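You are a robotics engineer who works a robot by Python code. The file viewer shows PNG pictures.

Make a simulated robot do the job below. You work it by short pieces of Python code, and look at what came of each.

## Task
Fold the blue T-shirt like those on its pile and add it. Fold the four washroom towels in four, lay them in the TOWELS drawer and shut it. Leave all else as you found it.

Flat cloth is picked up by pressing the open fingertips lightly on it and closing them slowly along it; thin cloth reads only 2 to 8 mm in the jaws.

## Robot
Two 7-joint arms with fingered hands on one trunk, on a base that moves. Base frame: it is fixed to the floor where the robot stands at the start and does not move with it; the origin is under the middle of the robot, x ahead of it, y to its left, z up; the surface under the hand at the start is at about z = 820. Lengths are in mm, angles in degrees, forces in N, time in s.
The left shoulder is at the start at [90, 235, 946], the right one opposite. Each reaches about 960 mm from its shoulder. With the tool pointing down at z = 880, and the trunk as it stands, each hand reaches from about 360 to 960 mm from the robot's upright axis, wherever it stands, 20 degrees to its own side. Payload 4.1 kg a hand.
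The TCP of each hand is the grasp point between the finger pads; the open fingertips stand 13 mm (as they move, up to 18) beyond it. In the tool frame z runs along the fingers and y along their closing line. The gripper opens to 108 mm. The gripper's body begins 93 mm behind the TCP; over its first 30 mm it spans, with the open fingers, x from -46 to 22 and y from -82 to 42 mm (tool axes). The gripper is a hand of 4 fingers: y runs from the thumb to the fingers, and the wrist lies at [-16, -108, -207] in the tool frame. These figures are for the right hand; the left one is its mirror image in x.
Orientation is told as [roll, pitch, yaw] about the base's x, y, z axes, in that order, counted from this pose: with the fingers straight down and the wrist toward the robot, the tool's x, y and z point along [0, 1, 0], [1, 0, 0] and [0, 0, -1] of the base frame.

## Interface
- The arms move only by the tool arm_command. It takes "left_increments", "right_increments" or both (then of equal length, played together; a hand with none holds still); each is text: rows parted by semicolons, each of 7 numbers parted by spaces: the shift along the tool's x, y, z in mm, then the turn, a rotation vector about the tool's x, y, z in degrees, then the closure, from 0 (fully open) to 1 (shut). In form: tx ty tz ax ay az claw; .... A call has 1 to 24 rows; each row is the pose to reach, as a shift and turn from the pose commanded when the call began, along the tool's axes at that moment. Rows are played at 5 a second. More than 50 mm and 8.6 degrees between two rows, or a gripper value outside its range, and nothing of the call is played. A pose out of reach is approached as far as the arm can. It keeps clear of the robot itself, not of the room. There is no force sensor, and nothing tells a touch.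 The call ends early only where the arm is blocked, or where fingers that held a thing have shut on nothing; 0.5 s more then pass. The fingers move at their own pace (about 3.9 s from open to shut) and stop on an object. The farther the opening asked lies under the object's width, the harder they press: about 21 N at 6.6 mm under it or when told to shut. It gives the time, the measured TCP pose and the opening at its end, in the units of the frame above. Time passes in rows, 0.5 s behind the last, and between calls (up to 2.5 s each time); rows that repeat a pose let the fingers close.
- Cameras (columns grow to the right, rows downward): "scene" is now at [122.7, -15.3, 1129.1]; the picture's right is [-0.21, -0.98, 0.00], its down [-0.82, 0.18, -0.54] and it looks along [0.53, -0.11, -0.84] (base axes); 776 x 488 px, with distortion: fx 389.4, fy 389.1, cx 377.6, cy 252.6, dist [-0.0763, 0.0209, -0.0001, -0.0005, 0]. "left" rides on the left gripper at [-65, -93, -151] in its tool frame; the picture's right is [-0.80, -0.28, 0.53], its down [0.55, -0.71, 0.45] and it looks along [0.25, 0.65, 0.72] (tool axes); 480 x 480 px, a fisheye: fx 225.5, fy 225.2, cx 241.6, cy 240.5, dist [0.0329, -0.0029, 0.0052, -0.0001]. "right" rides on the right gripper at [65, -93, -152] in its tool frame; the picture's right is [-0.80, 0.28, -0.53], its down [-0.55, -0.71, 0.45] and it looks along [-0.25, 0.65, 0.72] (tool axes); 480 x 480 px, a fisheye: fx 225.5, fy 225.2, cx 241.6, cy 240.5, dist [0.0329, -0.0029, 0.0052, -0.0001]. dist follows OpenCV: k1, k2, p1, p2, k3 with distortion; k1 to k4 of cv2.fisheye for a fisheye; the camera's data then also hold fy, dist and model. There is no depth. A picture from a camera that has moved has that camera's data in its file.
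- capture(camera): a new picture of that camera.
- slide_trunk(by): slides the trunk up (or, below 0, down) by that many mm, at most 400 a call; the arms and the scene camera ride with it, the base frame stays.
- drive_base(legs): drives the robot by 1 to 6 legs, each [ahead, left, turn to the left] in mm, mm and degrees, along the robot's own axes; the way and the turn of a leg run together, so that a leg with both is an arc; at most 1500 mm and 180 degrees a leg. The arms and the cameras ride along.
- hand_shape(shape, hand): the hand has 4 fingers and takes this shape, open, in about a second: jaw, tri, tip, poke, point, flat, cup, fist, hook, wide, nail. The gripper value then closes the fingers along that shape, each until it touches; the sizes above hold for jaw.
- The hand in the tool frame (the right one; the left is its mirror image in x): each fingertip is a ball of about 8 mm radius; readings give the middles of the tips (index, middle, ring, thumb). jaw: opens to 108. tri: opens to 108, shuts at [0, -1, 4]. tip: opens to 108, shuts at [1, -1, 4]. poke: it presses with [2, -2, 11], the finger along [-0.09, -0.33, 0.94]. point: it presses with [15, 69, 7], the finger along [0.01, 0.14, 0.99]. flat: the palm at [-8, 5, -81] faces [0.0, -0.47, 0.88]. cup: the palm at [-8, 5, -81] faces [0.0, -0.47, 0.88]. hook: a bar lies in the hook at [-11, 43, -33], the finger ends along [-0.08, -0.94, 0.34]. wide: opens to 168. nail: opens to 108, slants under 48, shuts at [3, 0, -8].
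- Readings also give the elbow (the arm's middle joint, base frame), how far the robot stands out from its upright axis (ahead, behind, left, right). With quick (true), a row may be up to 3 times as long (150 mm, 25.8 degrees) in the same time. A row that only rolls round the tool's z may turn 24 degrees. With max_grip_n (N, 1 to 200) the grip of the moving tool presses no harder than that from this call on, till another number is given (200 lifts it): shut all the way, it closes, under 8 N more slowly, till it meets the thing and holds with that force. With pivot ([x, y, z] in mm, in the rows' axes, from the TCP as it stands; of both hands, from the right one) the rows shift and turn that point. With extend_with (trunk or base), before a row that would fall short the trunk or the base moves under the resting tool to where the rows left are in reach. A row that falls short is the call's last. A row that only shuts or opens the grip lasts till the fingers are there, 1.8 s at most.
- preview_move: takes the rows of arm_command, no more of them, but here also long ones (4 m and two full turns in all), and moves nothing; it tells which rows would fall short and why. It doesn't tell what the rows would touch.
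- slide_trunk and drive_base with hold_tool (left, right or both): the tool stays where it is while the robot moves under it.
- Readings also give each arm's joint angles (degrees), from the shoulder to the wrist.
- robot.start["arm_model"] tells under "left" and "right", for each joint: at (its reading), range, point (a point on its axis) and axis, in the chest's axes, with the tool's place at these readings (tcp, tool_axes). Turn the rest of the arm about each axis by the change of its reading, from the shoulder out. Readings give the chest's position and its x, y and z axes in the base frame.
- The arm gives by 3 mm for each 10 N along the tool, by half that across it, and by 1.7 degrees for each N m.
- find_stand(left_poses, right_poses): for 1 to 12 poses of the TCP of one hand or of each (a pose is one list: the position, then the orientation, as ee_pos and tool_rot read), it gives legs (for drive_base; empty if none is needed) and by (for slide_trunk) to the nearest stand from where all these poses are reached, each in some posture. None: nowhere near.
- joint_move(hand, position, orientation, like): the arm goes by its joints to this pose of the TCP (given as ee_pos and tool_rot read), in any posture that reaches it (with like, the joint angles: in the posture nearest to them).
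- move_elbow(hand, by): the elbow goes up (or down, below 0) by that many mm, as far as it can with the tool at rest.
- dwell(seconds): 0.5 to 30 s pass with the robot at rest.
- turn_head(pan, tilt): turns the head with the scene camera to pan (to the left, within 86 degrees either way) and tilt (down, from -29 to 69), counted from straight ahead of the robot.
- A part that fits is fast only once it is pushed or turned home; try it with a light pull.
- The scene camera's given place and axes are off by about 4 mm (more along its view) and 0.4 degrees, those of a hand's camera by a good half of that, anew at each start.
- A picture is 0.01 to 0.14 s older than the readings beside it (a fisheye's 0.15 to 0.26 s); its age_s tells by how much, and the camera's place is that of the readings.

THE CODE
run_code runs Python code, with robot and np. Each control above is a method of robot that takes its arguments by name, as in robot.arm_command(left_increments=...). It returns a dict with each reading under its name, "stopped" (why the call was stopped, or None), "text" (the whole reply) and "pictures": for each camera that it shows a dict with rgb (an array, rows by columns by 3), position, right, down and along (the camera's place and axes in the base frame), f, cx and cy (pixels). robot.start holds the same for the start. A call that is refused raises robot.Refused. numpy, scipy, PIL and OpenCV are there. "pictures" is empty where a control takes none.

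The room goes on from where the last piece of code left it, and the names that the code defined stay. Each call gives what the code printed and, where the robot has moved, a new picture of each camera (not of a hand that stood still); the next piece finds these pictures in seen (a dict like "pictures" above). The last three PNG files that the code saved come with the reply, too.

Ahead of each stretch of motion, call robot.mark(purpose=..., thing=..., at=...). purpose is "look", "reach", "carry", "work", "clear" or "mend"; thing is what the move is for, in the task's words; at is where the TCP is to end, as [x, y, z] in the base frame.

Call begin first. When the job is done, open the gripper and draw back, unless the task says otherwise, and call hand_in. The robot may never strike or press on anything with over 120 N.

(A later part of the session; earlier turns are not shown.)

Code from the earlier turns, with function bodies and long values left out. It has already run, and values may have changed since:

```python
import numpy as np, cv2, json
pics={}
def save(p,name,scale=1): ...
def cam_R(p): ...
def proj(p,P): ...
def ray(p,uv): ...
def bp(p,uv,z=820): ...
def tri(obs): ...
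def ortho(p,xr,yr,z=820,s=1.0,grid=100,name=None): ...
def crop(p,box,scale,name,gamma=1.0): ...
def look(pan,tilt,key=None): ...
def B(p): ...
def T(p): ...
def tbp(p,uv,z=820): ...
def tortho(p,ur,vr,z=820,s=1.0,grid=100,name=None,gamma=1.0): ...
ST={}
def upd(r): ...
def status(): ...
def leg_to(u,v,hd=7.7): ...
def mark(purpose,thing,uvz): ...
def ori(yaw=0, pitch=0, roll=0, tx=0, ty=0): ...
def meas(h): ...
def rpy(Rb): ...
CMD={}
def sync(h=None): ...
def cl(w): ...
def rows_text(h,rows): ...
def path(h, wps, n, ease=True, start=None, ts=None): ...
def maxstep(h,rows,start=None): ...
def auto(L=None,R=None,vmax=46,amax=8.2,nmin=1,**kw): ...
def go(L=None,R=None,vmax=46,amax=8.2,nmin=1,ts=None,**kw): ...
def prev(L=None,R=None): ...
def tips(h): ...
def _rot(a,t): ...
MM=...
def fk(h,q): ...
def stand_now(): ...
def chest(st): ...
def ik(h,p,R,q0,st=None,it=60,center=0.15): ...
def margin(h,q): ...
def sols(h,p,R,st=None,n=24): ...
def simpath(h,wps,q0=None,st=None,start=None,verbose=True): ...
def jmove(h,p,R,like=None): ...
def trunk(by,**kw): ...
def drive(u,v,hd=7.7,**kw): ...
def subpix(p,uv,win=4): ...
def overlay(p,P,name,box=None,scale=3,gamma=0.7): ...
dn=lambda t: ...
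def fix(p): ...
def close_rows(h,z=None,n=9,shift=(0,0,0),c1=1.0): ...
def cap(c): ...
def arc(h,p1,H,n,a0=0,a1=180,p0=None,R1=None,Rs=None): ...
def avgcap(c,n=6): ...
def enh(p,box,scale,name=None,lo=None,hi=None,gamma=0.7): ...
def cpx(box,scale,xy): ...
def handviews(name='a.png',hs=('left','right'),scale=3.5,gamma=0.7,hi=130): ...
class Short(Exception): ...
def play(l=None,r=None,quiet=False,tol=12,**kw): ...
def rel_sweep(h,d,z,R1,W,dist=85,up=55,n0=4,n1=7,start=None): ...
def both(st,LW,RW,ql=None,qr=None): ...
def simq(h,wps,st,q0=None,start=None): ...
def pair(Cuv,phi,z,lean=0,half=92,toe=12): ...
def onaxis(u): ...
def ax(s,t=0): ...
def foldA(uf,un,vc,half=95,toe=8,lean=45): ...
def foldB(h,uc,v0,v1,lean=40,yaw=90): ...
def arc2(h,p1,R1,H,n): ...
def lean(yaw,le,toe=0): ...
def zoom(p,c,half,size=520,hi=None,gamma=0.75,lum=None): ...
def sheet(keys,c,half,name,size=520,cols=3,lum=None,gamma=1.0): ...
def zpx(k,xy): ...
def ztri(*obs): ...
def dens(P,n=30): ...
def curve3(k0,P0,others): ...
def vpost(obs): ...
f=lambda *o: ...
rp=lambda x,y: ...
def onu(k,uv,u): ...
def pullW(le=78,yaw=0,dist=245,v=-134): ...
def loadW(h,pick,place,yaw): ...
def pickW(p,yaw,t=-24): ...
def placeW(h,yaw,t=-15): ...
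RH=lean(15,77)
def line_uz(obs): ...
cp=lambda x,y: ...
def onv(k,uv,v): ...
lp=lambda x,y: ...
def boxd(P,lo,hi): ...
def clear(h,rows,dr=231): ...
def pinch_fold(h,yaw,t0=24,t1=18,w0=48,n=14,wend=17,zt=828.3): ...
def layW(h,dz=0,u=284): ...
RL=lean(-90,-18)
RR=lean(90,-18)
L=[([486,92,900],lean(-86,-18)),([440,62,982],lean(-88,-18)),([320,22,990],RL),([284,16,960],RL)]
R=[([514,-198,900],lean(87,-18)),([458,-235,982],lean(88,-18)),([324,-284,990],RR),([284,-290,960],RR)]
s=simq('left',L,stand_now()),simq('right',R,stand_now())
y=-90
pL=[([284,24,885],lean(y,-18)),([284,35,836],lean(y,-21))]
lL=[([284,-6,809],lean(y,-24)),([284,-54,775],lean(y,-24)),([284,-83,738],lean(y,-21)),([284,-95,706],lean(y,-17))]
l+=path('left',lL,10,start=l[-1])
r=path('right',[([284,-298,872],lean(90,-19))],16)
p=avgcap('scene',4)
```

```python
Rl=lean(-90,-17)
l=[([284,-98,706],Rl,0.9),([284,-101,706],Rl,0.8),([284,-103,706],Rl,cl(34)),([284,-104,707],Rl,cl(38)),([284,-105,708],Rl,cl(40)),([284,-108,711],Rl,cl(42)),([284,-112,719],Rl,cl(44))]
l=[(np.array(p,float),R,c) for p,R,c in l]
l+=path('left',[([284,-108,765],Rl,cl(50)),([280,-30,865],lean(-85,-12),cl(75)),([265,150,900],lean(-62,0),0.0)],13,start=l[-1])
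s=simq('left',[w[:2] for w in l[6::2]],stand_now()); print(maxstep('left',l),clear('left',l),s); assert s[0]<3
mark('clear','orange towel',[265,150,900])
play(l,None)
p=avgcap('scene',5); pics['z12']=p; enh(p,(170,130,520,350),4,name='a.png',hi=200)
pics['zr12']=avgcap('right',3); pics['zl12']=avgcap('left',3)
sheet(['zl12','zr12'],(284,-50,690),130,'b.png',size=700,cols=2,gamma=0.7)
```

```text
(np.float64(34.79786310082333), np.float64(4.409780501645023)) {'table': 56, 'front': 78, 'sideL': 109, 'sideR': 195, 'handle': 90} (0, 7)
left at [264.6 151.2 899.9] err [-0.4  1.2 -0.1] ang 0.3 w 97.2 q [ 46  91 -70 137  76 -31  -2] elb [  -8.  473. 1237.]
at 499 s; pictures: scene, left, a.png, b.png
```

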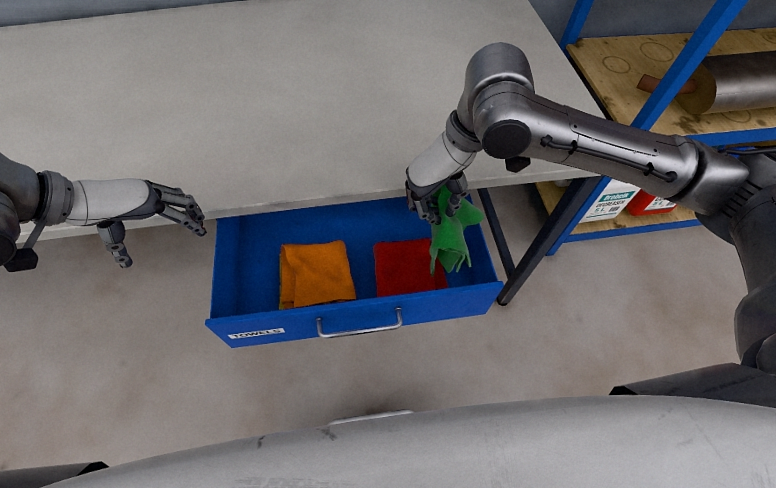

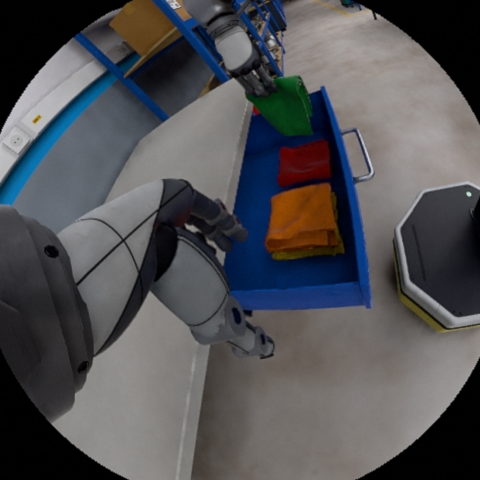

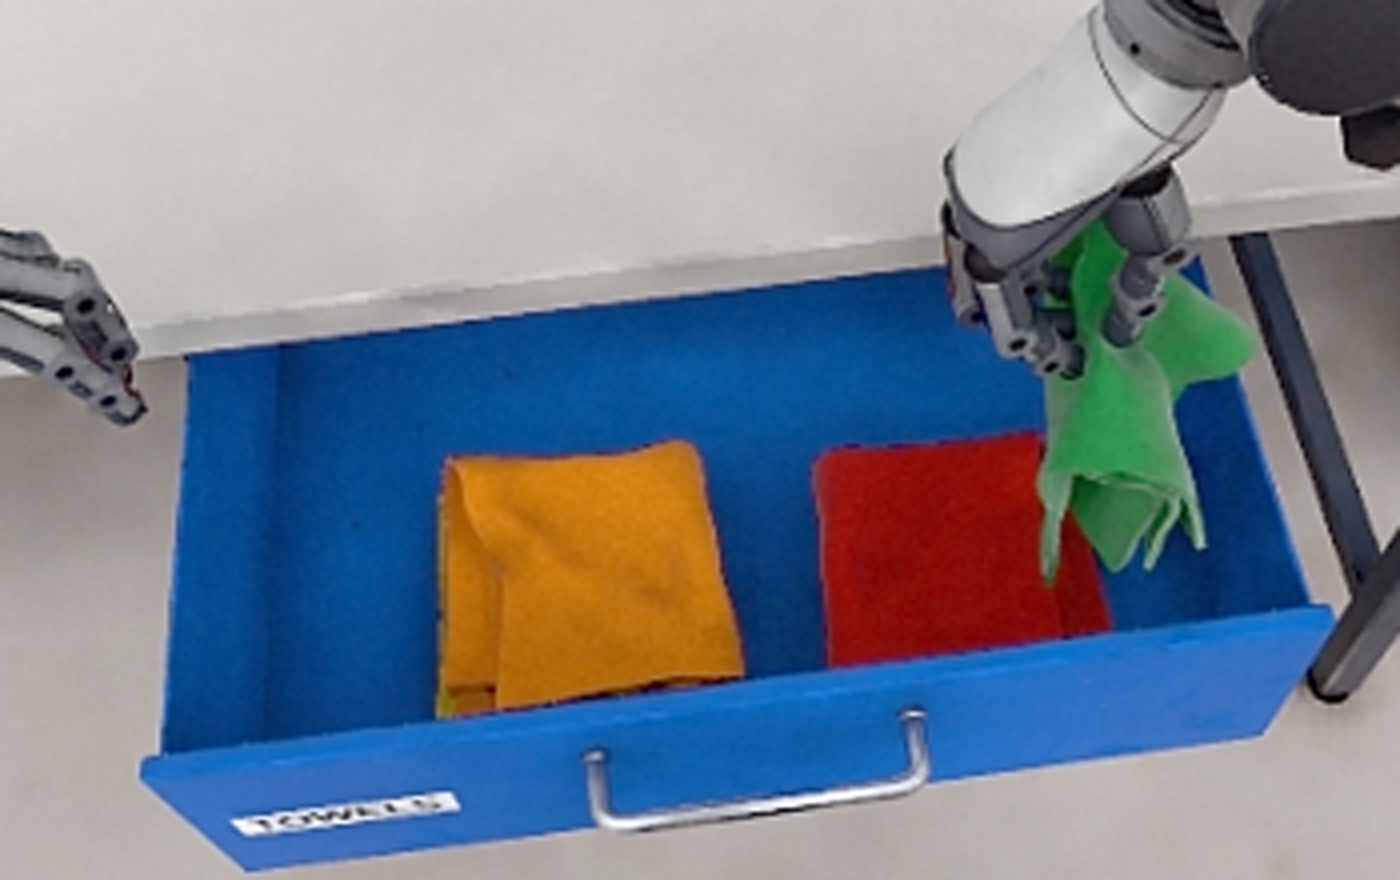

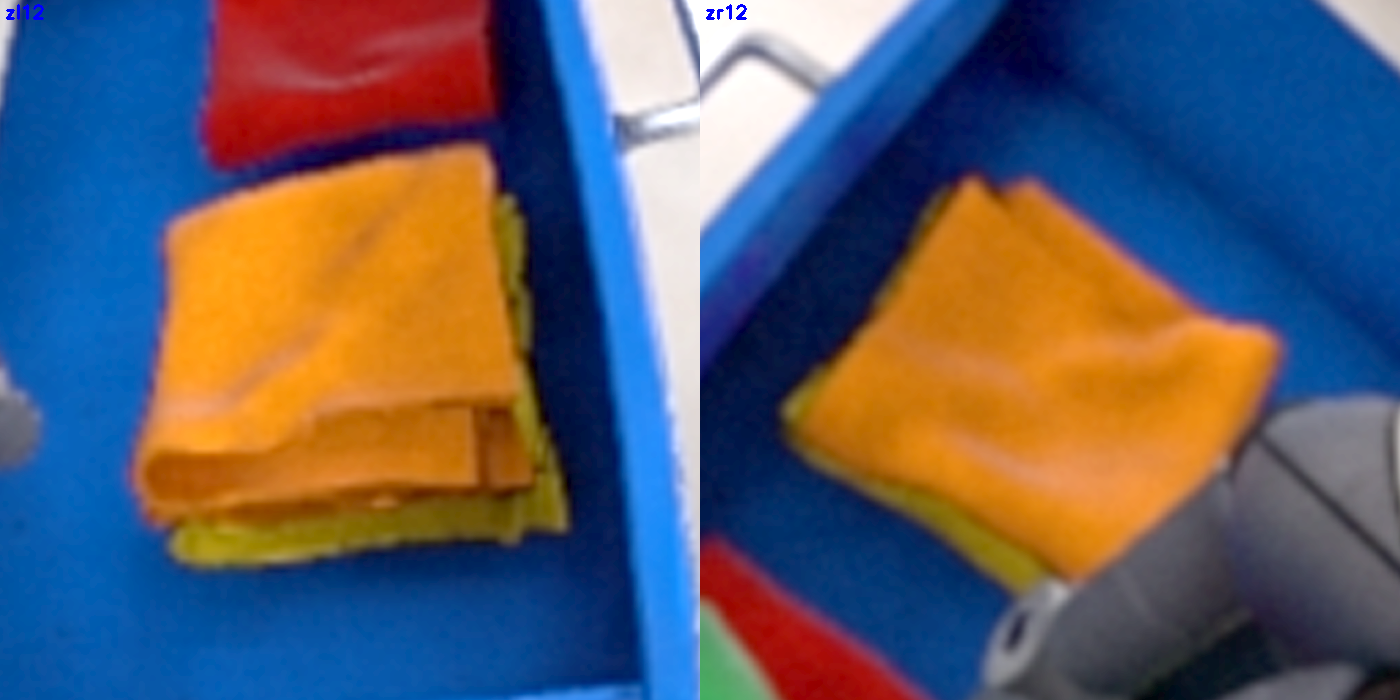

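```python
status()
import inspect
from PIL import Image
p=robot.capture(camera='scene')['pictures']['scene']
Image.fromarray(p['rgb']).resize((1552,976)).save('now_scene.png')
p=robot.capture(camera='right')['pictures']['right']
Image.fromarray(p['rgb']).resize((960,960)).save('now_right.png')
p=robot.capture(camera='left')['pictures']['left']
Image.fromarray(p['rgb']).resize((960,960)).save('now_left.png')
```

```text
left uvz [264.6 151.2 899.9] rot [-0.1, -0.3, -54.2] w 97.2 q [ 46.  91. -70. 137.  76. -31.  -2.] elb [  -8.  473. 1237.]
right uvz [ 283.6 -297.4  872.3] rot [0.1, 19.2, 97.8] w 10.4 q [ 42.  51. -49. 129.  72. -85. -14.] elb [ 123. -624. 1052.]
base uv [-198. -133.] hd 7.6 chest z 1207.5 t 498.9 stopped None
at 499 s; pictures: now_scene.png, now_right.png, now_left.png
```

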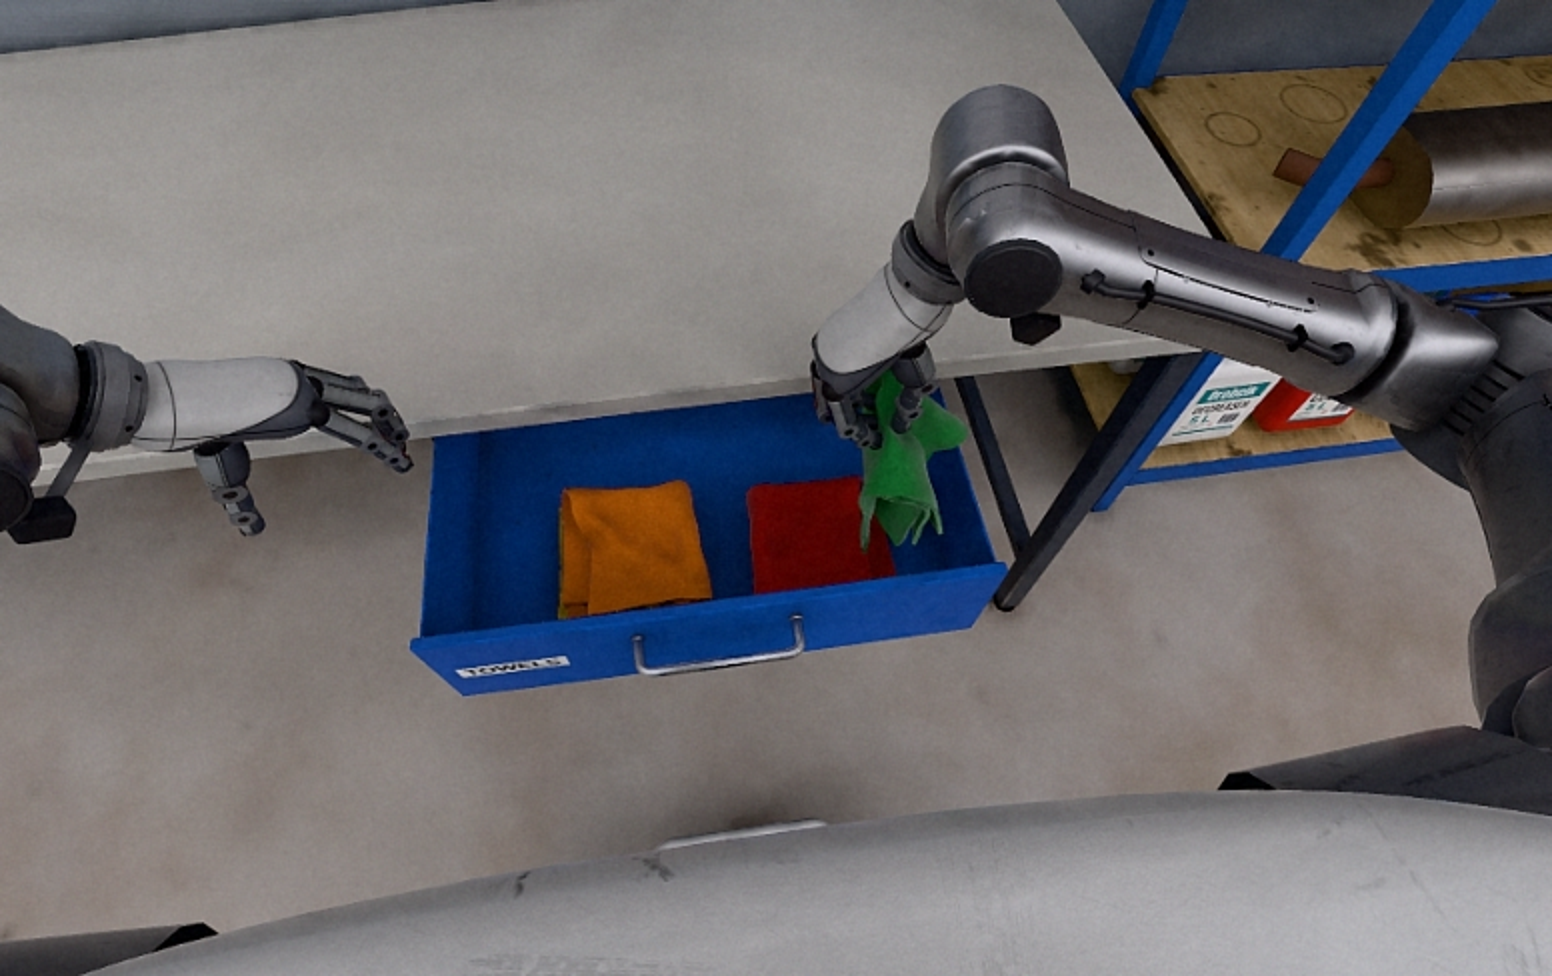

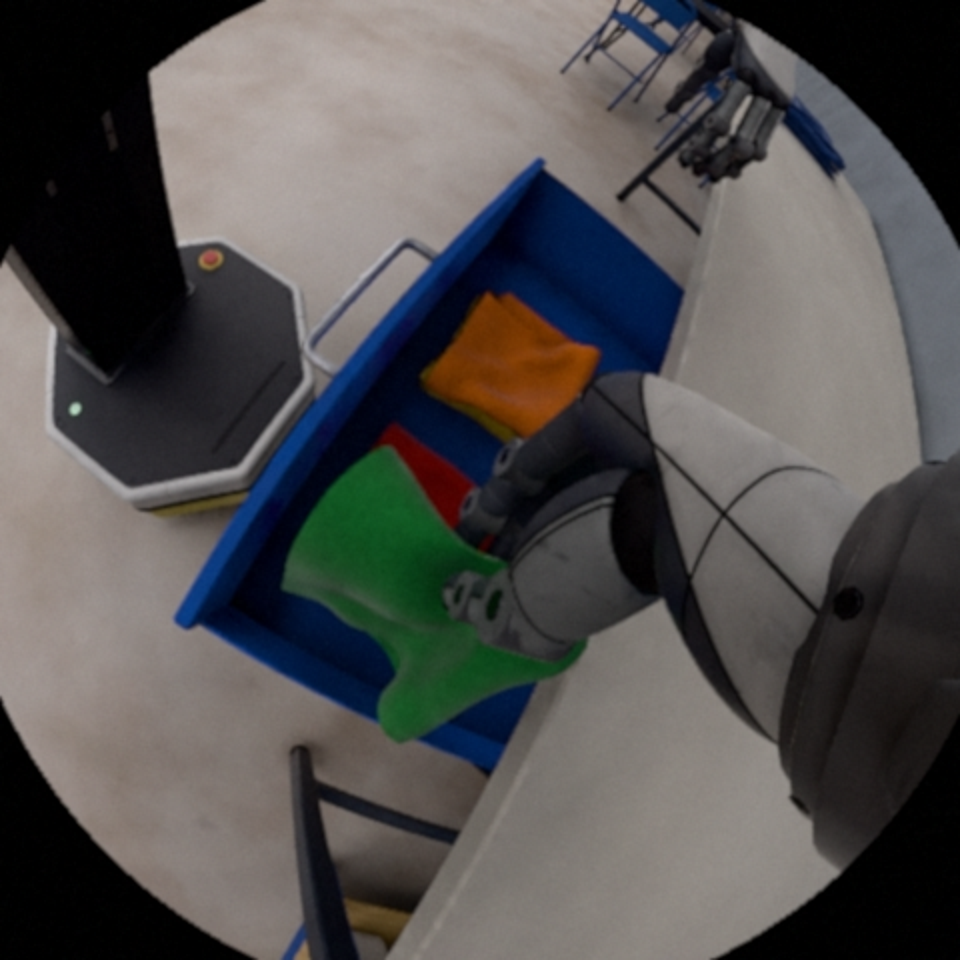

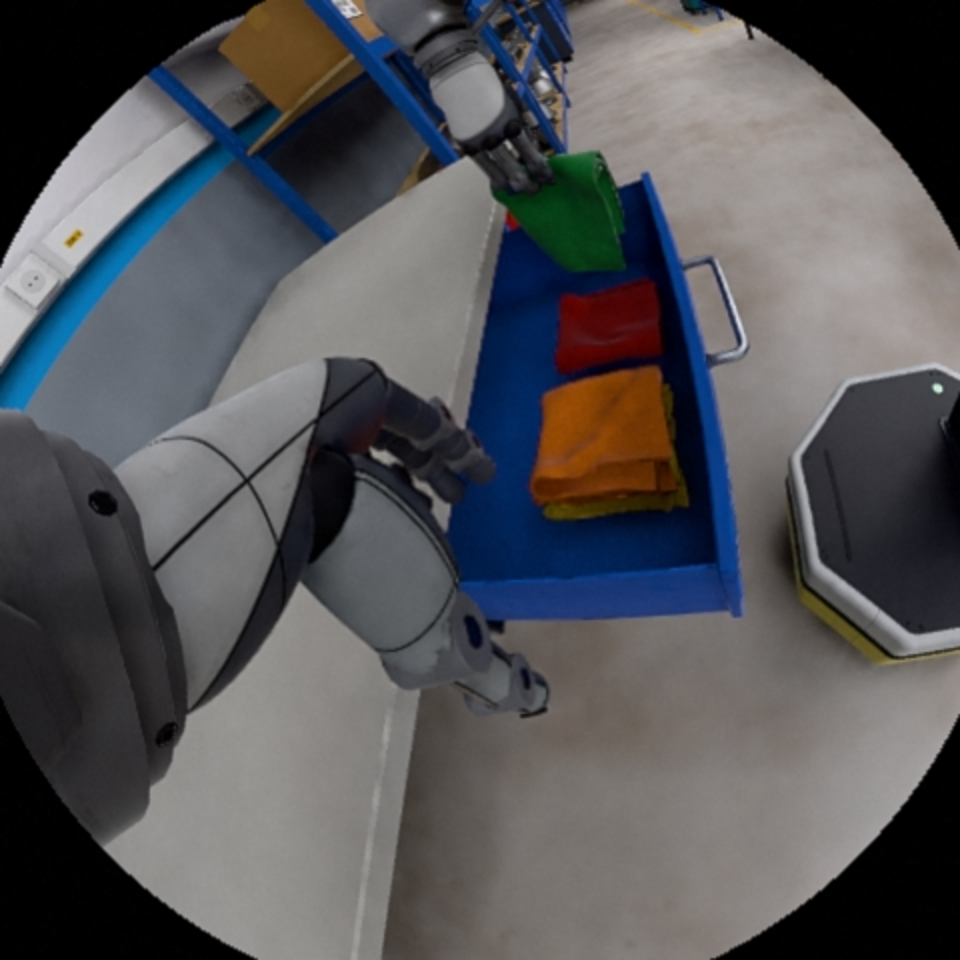

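```python
wps=[((284,-314,836),lean(90,-21)),((284,-278,808),lean(90,-24)),((284,-230,775),lean(90,-24)),((284,-200,738),lean(90,-21)),((284,-186,708),lean(90,-15))]
rows=path('right',wps,13)
print(maxstep('right',rows)); print(clear('right',rows))
simpath('right',wps)
print(CMD['right'][2])
prev(R=wps);
```

```text
(np.float64(22.93108643500649), np.float64(2.7306223010677715))
{'table': 56, 'front': 78, 'sideL': 228, 'sideR': 68, 'handle': 90}
   right [ 284 -314  836] [ 45  54 -59 126  70 -77 -15] err 0 marg 17 elb [ 125. -636. 1069.]
   right [ 284 -278  808] [ 49  49 -68 123  65 -76 -10] err 0 marg 19 elb [ 155. -603. 1064.]
   right [ 284 -230  775] [ 52  42 -74 118  61 -73  -6] err 0 marg 23 elb [ 176. -562. 1048.]
   right [ 284 -200  738] [ 50  38 -77 113  58 -68  -6] err 0 marg 29 elb [ 176. -542. 1026.]
   right [ 284 -186  708] [ 46  37 -77 109  57 -60 -10] err 0 marg 33 elb [ 160. -542. 1005.]
1.0
every row is in reach
right fingertips at the last pose, as now bent (base frame): [[296.0, -134.0, 700.0], [314.0, -131.0, 701.0], [332.0, -133.0, 705.0], [306.0, -153.0, 708.0]]
at 499 s; pictures: scene
```

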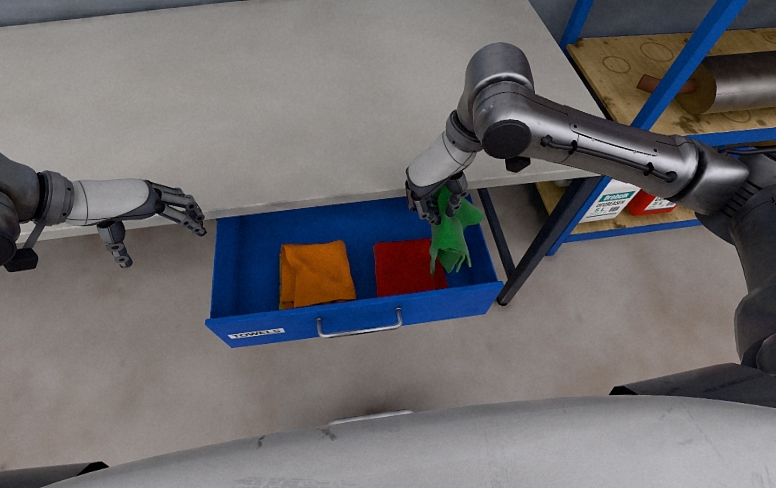

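```python
mark('carry','green towel into the TOWELS drawer',(284,-186,708))
wps=[((284,-314,836),lean(90,-21)),((284,-278,808),lean(90,-24)),((284,-230,775),lean(90,-24)),((284,-204,745),lean(90,-22))]
rows=path('right',wps,11)
play(None,rows)
def snap(tag):
    out={}
    for c in('scene','left','right'):
        out[c]=robot.capture(camera=c)['pictures'][c]
    s=Image.fromarray(out['scene']['rgb']).crop((190,160,530,360)).resize((1360,800),Image.LANCZOS); s.save(tag+'_s.png')
    l=Image.fromarray(out['left']['rgb']).crop((220,60,400,300)).resize((720,960),Image.LANCZOS); l.save(tag+'_l.png')
    r=Image.fromarray(out['right']['rgb']).resize((960,960),Image.LANCZOS); r.save(tag+'_r.png')
    return out
o=snap('g1')
```

```text
right at [ 283.9 -203.3  745.4] err [-0.1  0.7  0.4] ang 0.1 w 10.0 q [ 40  34 -64 114  54 -81 -13] elb [ 138. -530.  972.]
at 502 s; pictures: scene, right, g1_s.png, g1_l.png, g1_r.png
```

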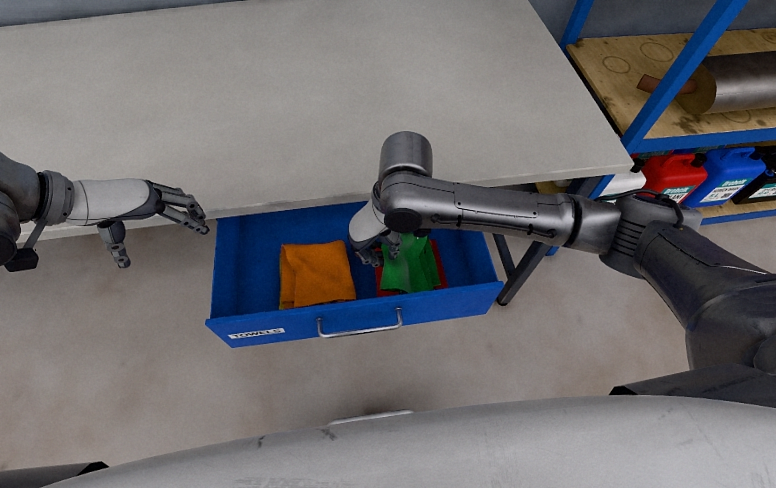

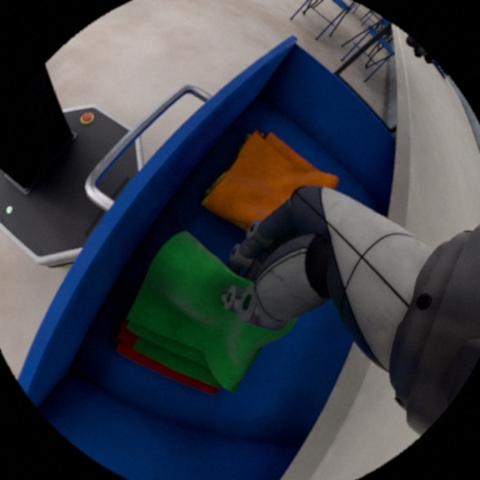

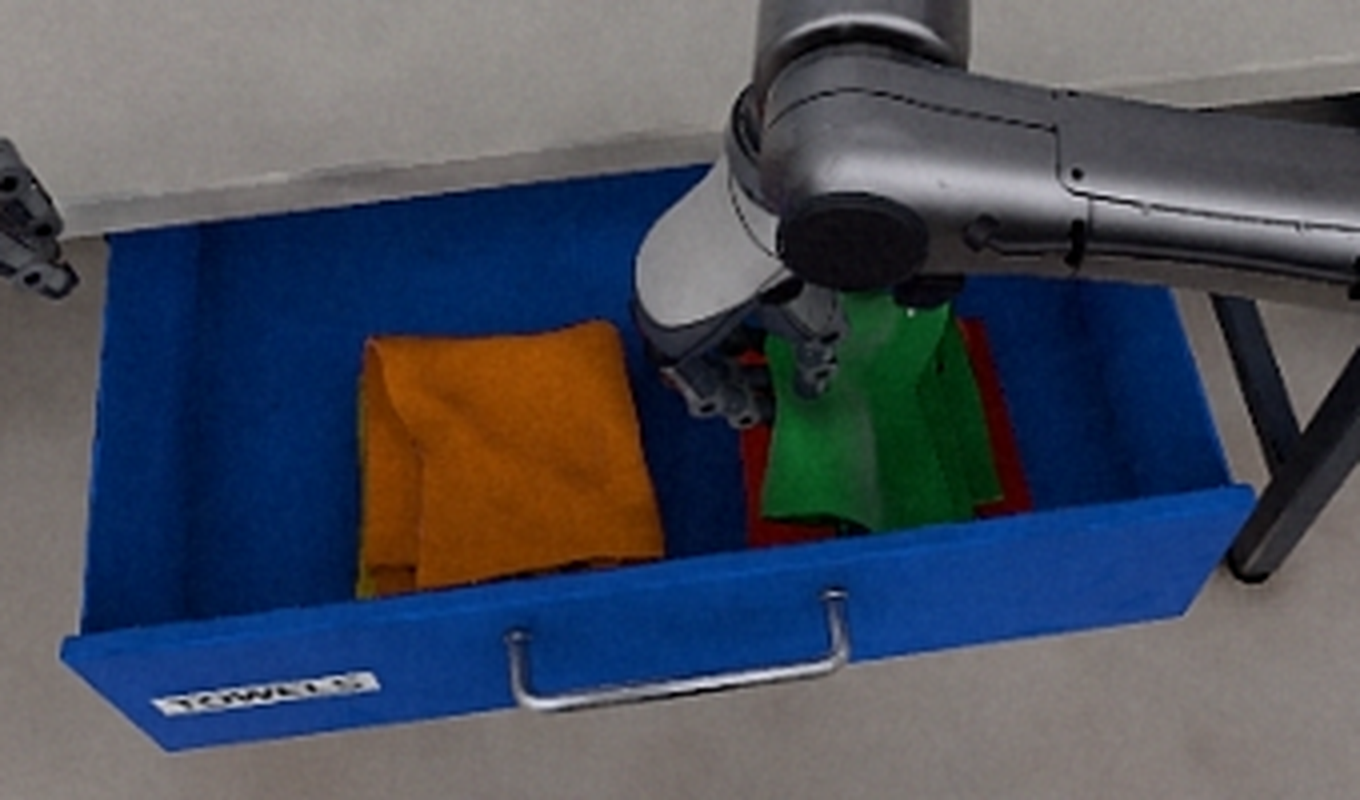

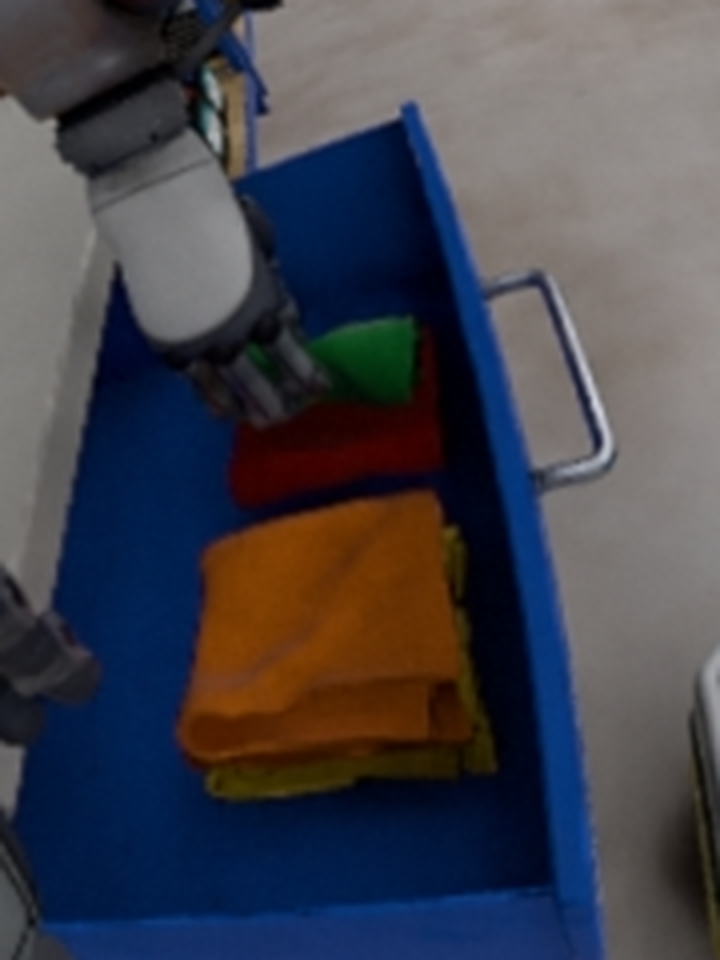

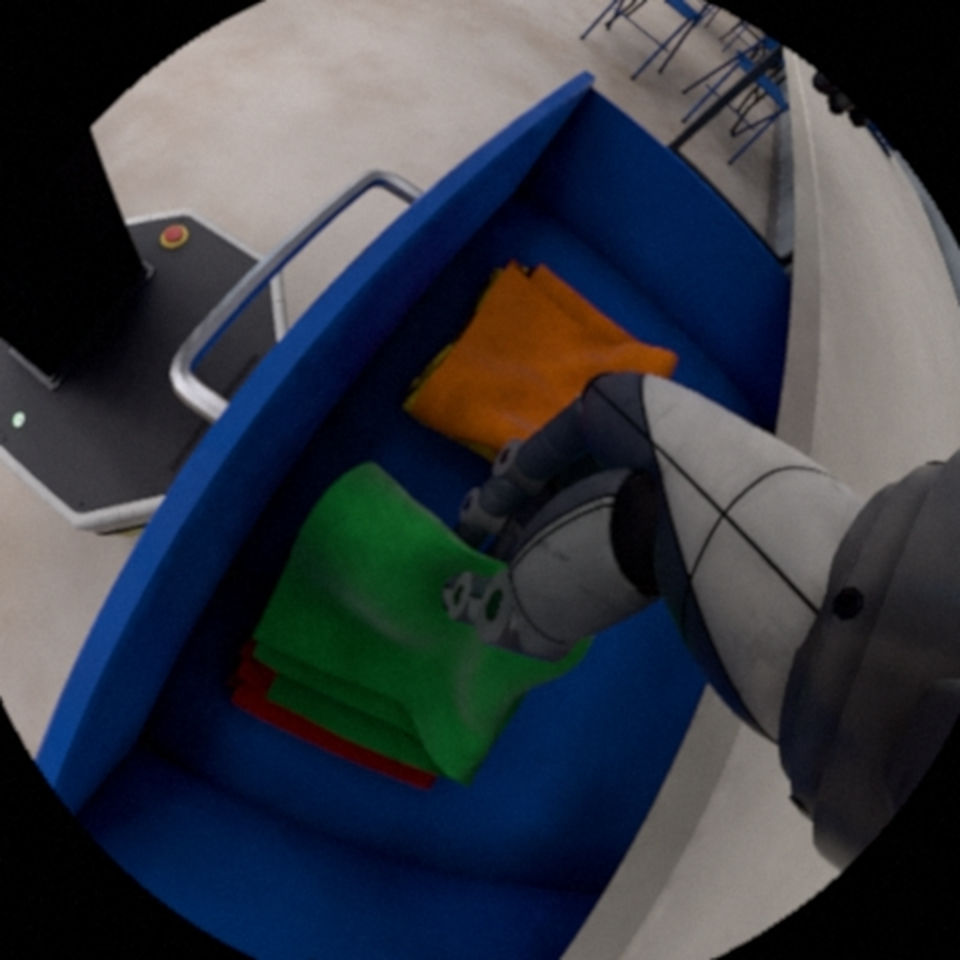

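```python
pics['g1']=avgcap('scene',8); pics['gr1']=avgcap('right',8); pics['gl1']=avgcap('left',8)
sheet(['g1','gr1','gl1'],(290,-260,700),120,'sh.png',size=640,cols=3,gamma=0.6)
enh(pics['gr1'],(90,210,330,420),5,'e.png',hi=130)
```

```text
at 502 s; pictures: sh.png, e.png
```

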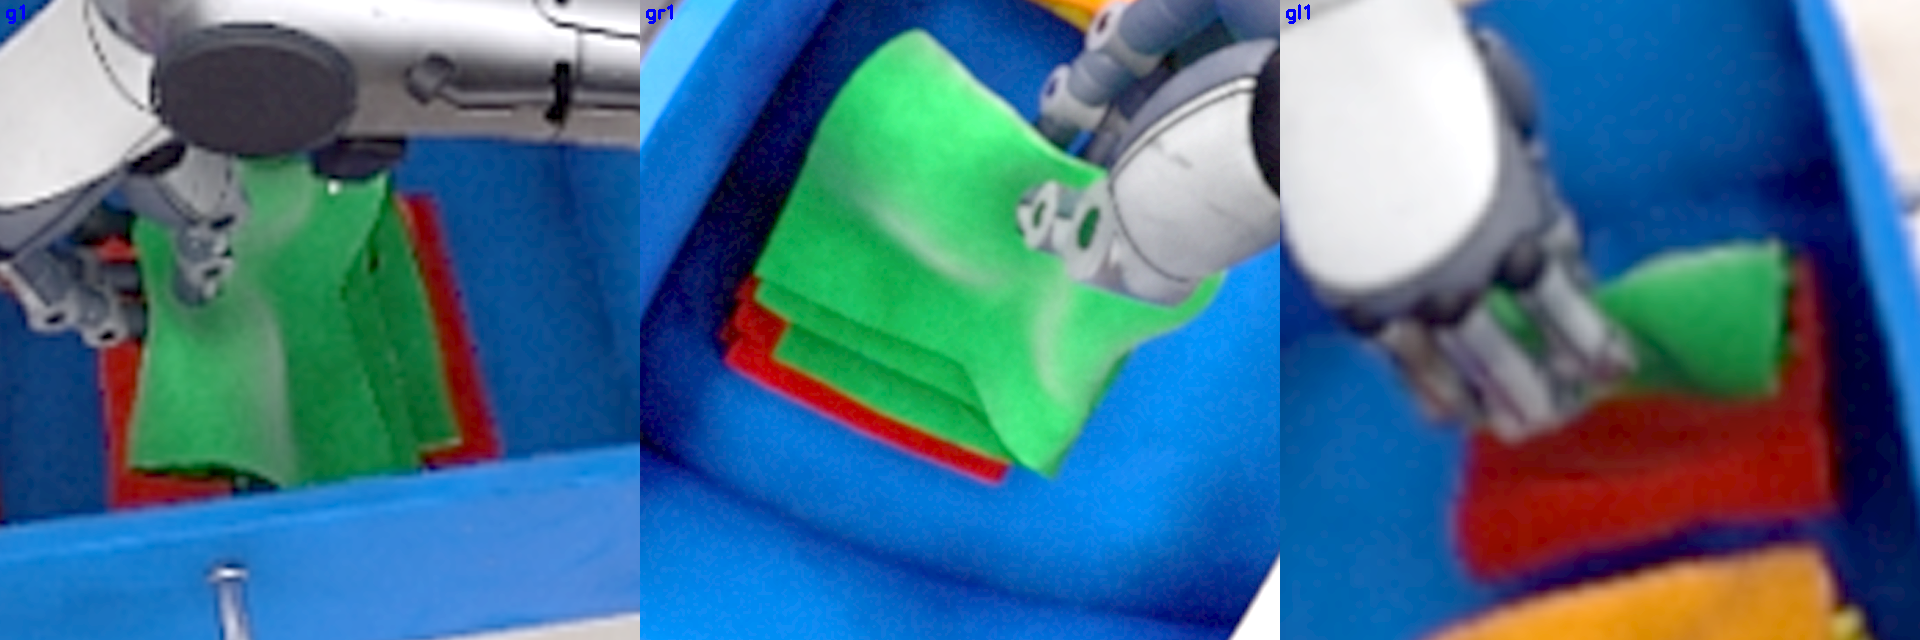

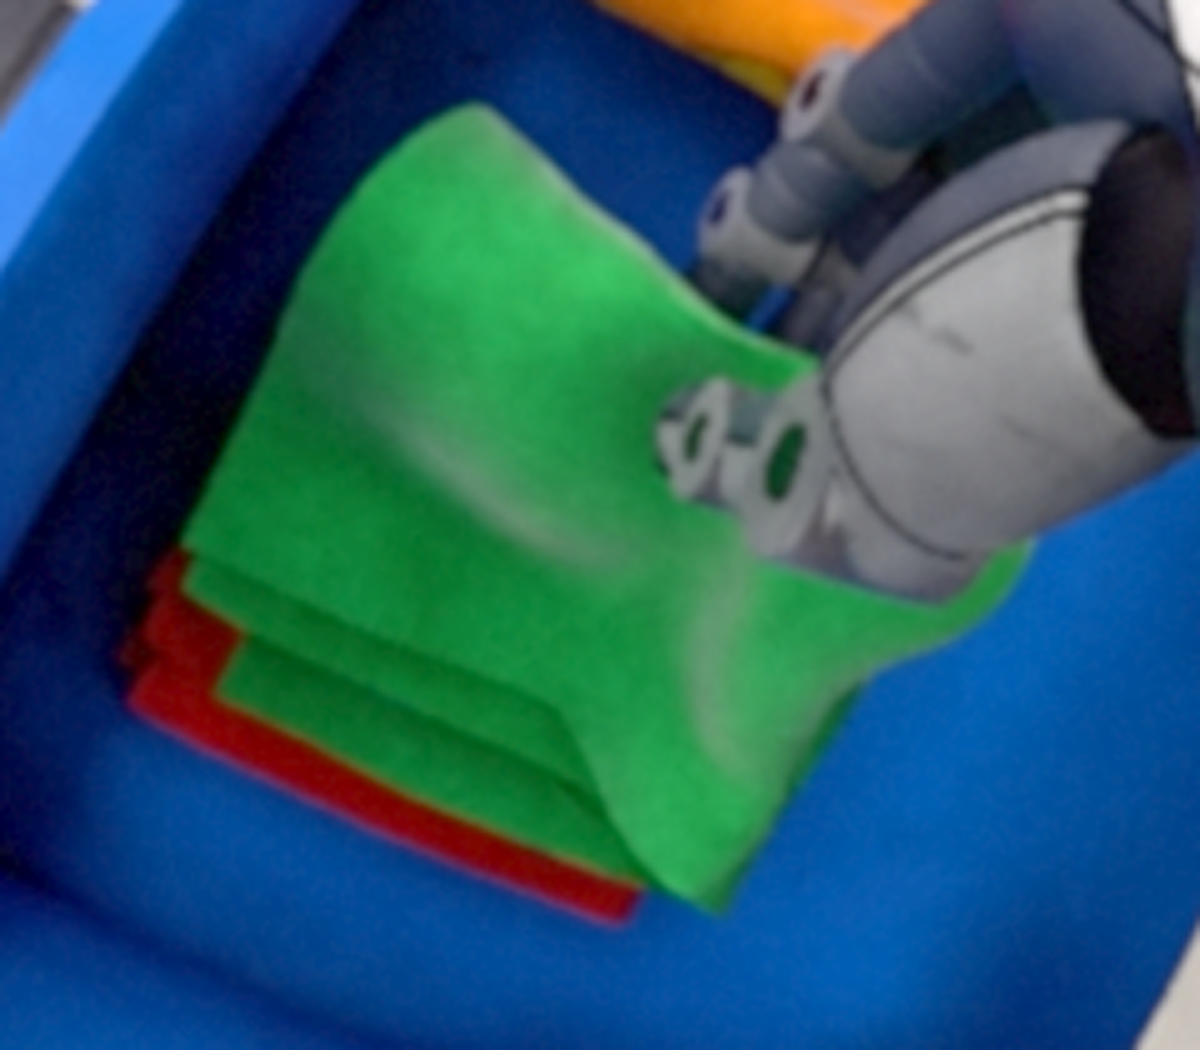

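```python
print('bottom near corner',ztri(('g1',(459,442)),('gr1',(773,358))))
print('red near corner',ztri(('g1',(499,456)),('gr1',(727,360))))
print('red far corner',ztri(('g1',(432,197)),('gr1',(1002,481))))
print('fold near corner',ztri(('g1',(128,466)),('gr1',(918,31))))
print('top far corner',ztri(('g1',(388,172)),('gr1',(1053,477))))
print('top mid kink',ztri(('g1',(342,288)),('gr1',(967,368))))
for z in (690,700,710):
    print(z,[tbp(pics['gr1'],zpx('gr1',xy),z) for xy in [(756,276),(756,298),(773,358),(967,368)]])
print(tips('right'))
```

```text
bottom near corner (array([ 239., -305.,  690.]), array([2., 2.]))
red near corner (array([ 225., -313.,  702.]), array([0.6, 0.6]))
red far corner (array([ 338., -313.,  698.]), array([0.5, 0.5]))
fold near corner (array([ 225., -182.,  729.]), array([3.6, 3.6]))
top far corner (array([ 321., -286.,  752.]), array([1.9, 1.9]))
top mid kink (array([ 298., -271.,  709.]), array([2.2, 2.2]))
690 [array([[ 220., -284.,  690.]]), array([[ 224., -291.,  690.]]), array([[ 239., -307.,  690.]]), array([[ 305., -277.,  690.]])]
700 [array([[ 220., -281.,  700.]]), array([[ 223., -288.,  700.]]), array([[ 238., -304.,  700.]]), array([[ 301., -275.,  700.]])]
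710 [array([[ 220., -279.,  710.]]), array([[ 223., -286.,  710.]]), array([[ 237., -301.,  710.]]), array([[ 298., -273.,  710.]])]
[[ 275.5 -191.   735.7]
 [ 294.  -190.4  735.7]
 [ 310.5 -194.4  741.5]
 [ 282.8 -211.7  746.7]]
at 502 s; pictures: none, as the robot has not moved
```

```python
mark('carry','green towel into the TOWELS drawer',(285,-176,712))
rows=path('right',[((285,-184,728),lean(90,-21)),((285,-176,712),lean(90,-18))],5)
print(clear('right',rows))
play(None,rows)
pics['g2']=avgcap('scene',8); pics['gr2']=avgcap('right',8); pics['gl2']=avgcap('left',8)
sheet(['g2','gr2','gl2'],(290,-220,700),130,'sh.png',size=640,cols=3,gamma=0.6)
print(tips('right'))
```

```text
{'table': 55, 'front': 79, 'sideL': 216, 'sideR': 140, 'handle': 91}
right at [ 284.6 -174.7  712.5] err [-0.4  1.3  0.5] ang 0.3 w 10.4 q [ 38  30 -65 108  51 -75 -15] elb [ 129. -513.  953.]
[[ 276.2 -161.8  703.6]
 [ 294.7 -161.2  703.7]
 [ 311.2 -165.6  709.3]
 [ 283.4 -181.5  713.4]]
at 503 s; pictures: scene, right, sh.png
```

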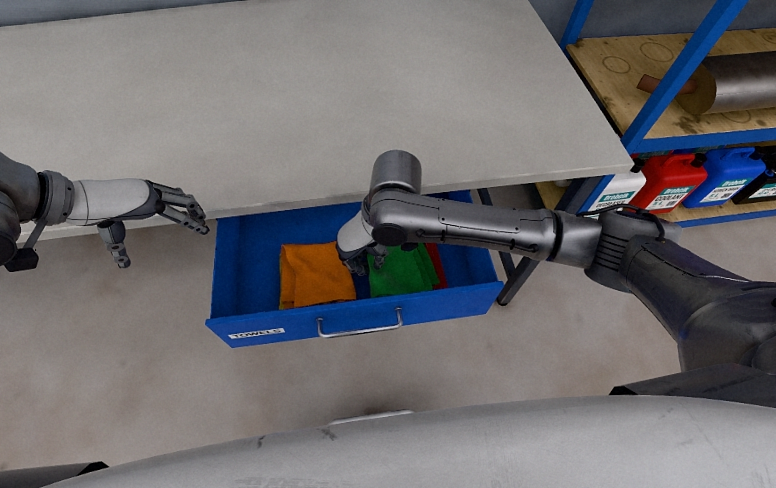

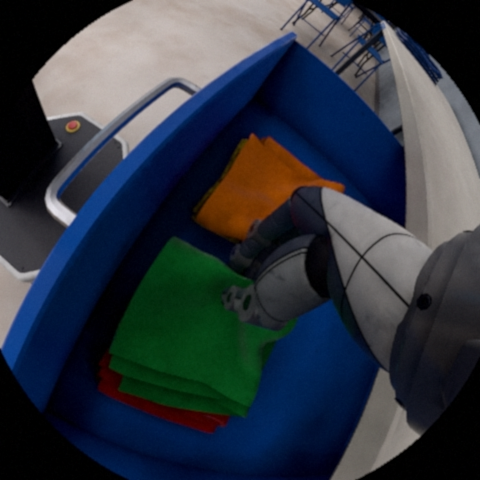

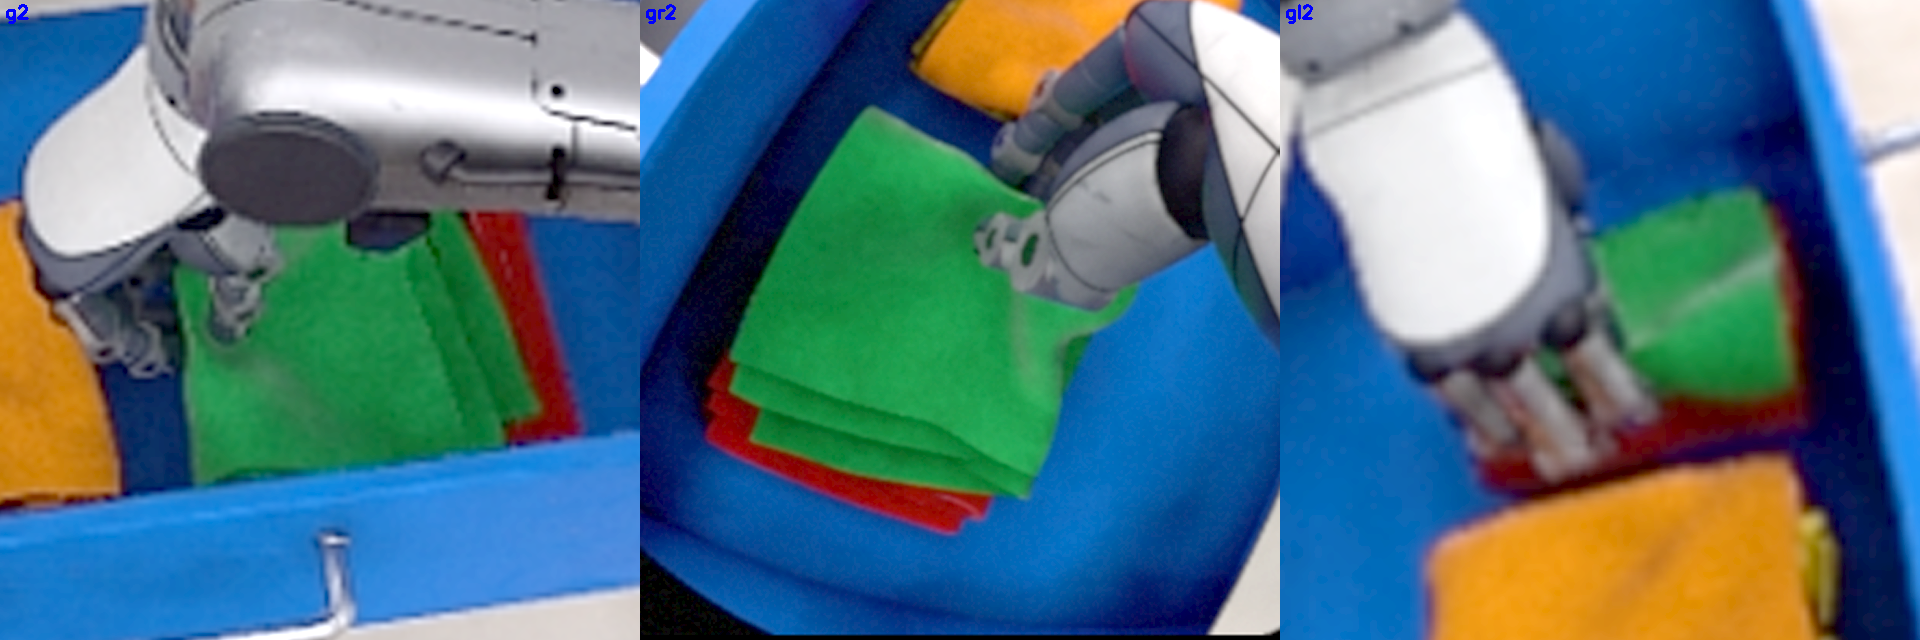

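```python
sheet(['g2','gr2','gl2'],(150,-135,752),120,'sh.png',size=640,cols=3,gamma=0.7)
print(stand_now())
```

```text
(np.float64(-197.84341519652492), np.float64(-133.29359723323338), -0.10000000000000053, 1207.5)
at 503 s; pictures: sh.png
```

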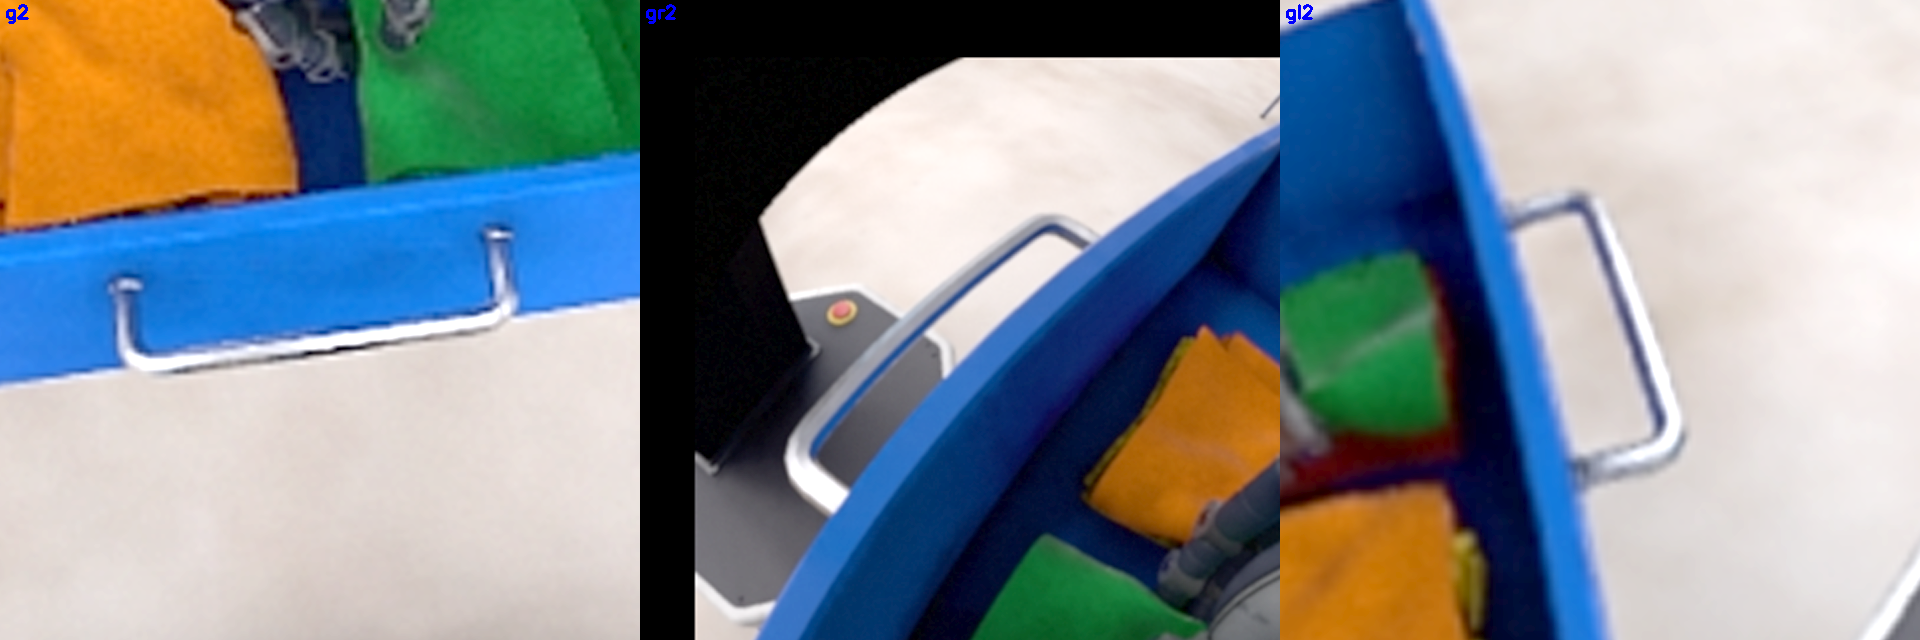

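```python
print('handle L',ztri(('g2',(134,358)),('gr2',(1048,224)),('gl2',(1668,445))))
print('handle R',ztri(('g2',(506,314)),('gr2',(800,462)),('gl2',(1586,202))))
print(MM['right']['lo'],MM['right']['hi'])
for name,W in dict(
 A=[((285,-168,728),lean(90,-18)),((280,-168,800),lean(88,-14)),((250,-170,850),lean(72,2)),((165,-165,850),lean(45,35)),((100,-145,815),lean(22,65)),((95,-130,765),lean(16,75)),((112,-127,750),RH),((145,-126,749),RH),((378,-126,749.5),RH)],
 B=[((285,-168,728),lean(90,-18)),((280,-168,800),lean(88,-14)),((250,-170,850),lean(72,2)),((165,-165,850),lean(45,30)),((100,-145,815),lean(25,55)),((100,-130,772),lean(17,64)),((118,-127,757),lean(15,66)),((145,-126,748),lean(15,68)),((378,-126,749.5),RH)]).items():
    print(name); simpath('right',W)
    print(clear('right',path('right',W[:7],40)))
    prev(R=W)
```

```text
handle L (array([142., -69., 753.]), array([3.6, 2.9, 1.4]))
handle R (array([ 142., -204.,  752.]), array([1.3, 0.9, 1.4]))
[ -66.  -23. -147.    2. -164. -115. -172.] [170. 147. 147. 144. 164. 115. 172.]
A
   right [ 285 -168  728] [ 42  31 -68 109  54 -73 -12] err 0 marg 35 elb [ 149. -514.  972.]
   right [ 280 -168  800] [ 47  37 -66 119  59 -73  -5] err 0 marg 25 elb [ 166. -541. 1012.]
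   right [ 250 -170  850] [ 36  44 -59 134  46 -64  13] err 0 marg 10 elb [ 105. -598.  993.]
   right [ 165 -165  850] [ -9  37 -56 138 -19 -35  32] err 0 marg 3 elb [-174. -581.  888.]
   right [ 100 -145  815] [-53  -3 -37 111 -31  34   5] err 0 marg 12 elb [-409. -296.  947.]
   right [  95 -130  765] [-44  -2 -41  95  -8  52 -18] err 0 marg 17 elb [-373. -309.  912.]
   right [ 112 -127  750] [-37   1 -46  92   5  55 -28] err 0 marg 23 elb [-341. -342.  885.]
   right [ 145 -126  749] [-31   4 -49  93  14  52 -34] err 0 marg 26 elb [-309. -363.  866.]
   right [ 378. -126.  750.] [  0   2 -42  80  39  44 -40] err 0 marg 25 elb [-102. -368.  825.]
{'table': 55, 'front': 39, 'sideL': 208, 'sideR': 162, 'handle': 19}
every row is in reach
right fingertips at the last pose, as now bent (base frame): [[395.0, -64.0, 764.0], [402.0, -80.0, 764.0], [405.0, -98.0, 760.0], [391.0, -73.0, 743.0]]
B
   right [ 285 -168  728] [ 42  31 -68 109  54 -73 -12] err 0 marg 35 elb [ 149. -514.  972.]
   right [ 280 -168  800] [ 47  37 -66 119  59 -73  -5] err 0 marg 25 elb [ 166. -541. 1012.]
   right [ 250 -170  850] [ 36  44 -59 134  46 -64  13] err 0 marg 10 elb [ 105. -598.  993.]
   right [ 165 -165  850] [ -5  37 -59 141 -16 -44  32] err 0 marg 2 elb [-145. -585.  888.]
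   right [ 100 -145  815] [-54  -2 -36 117 -47  22  22] err 0 marg 10 elb [-416. -301.  952.]
   right [ 100 -130  772] [-52  -7 -38 103 -22  37  -7] err 0 marg 12 elb [-397. -272.  943.]
   right [ 118 -127  757] [-45  -4 -42 101  -5  38 -21] err 0 marg 17 elb [-375. -300.  916.]
   right [ 145 -126  748] [-38   0 -44 100   7  38 -30] err 0 marg 21 elb [-344. -329.  888.]
   right [ 378. -126.  750.] [ -1   0 -40  79  34  43 -37] err 0 marg 22 elb [-108. -356.  825.]
{'table': 55, 'front': 28, 'sideL': 208, 'sideR': 162, 'handle': 22}
every row is in reach
right fingertips at the last pose, as now bent (base frame): [[395.0, -64.0, 764.0], [402.0, -80.0, 764.0], [405.0, -98.0, 760.0], [391.0, -73.0, 743.0]]
at 503 s; pictures: scene
```

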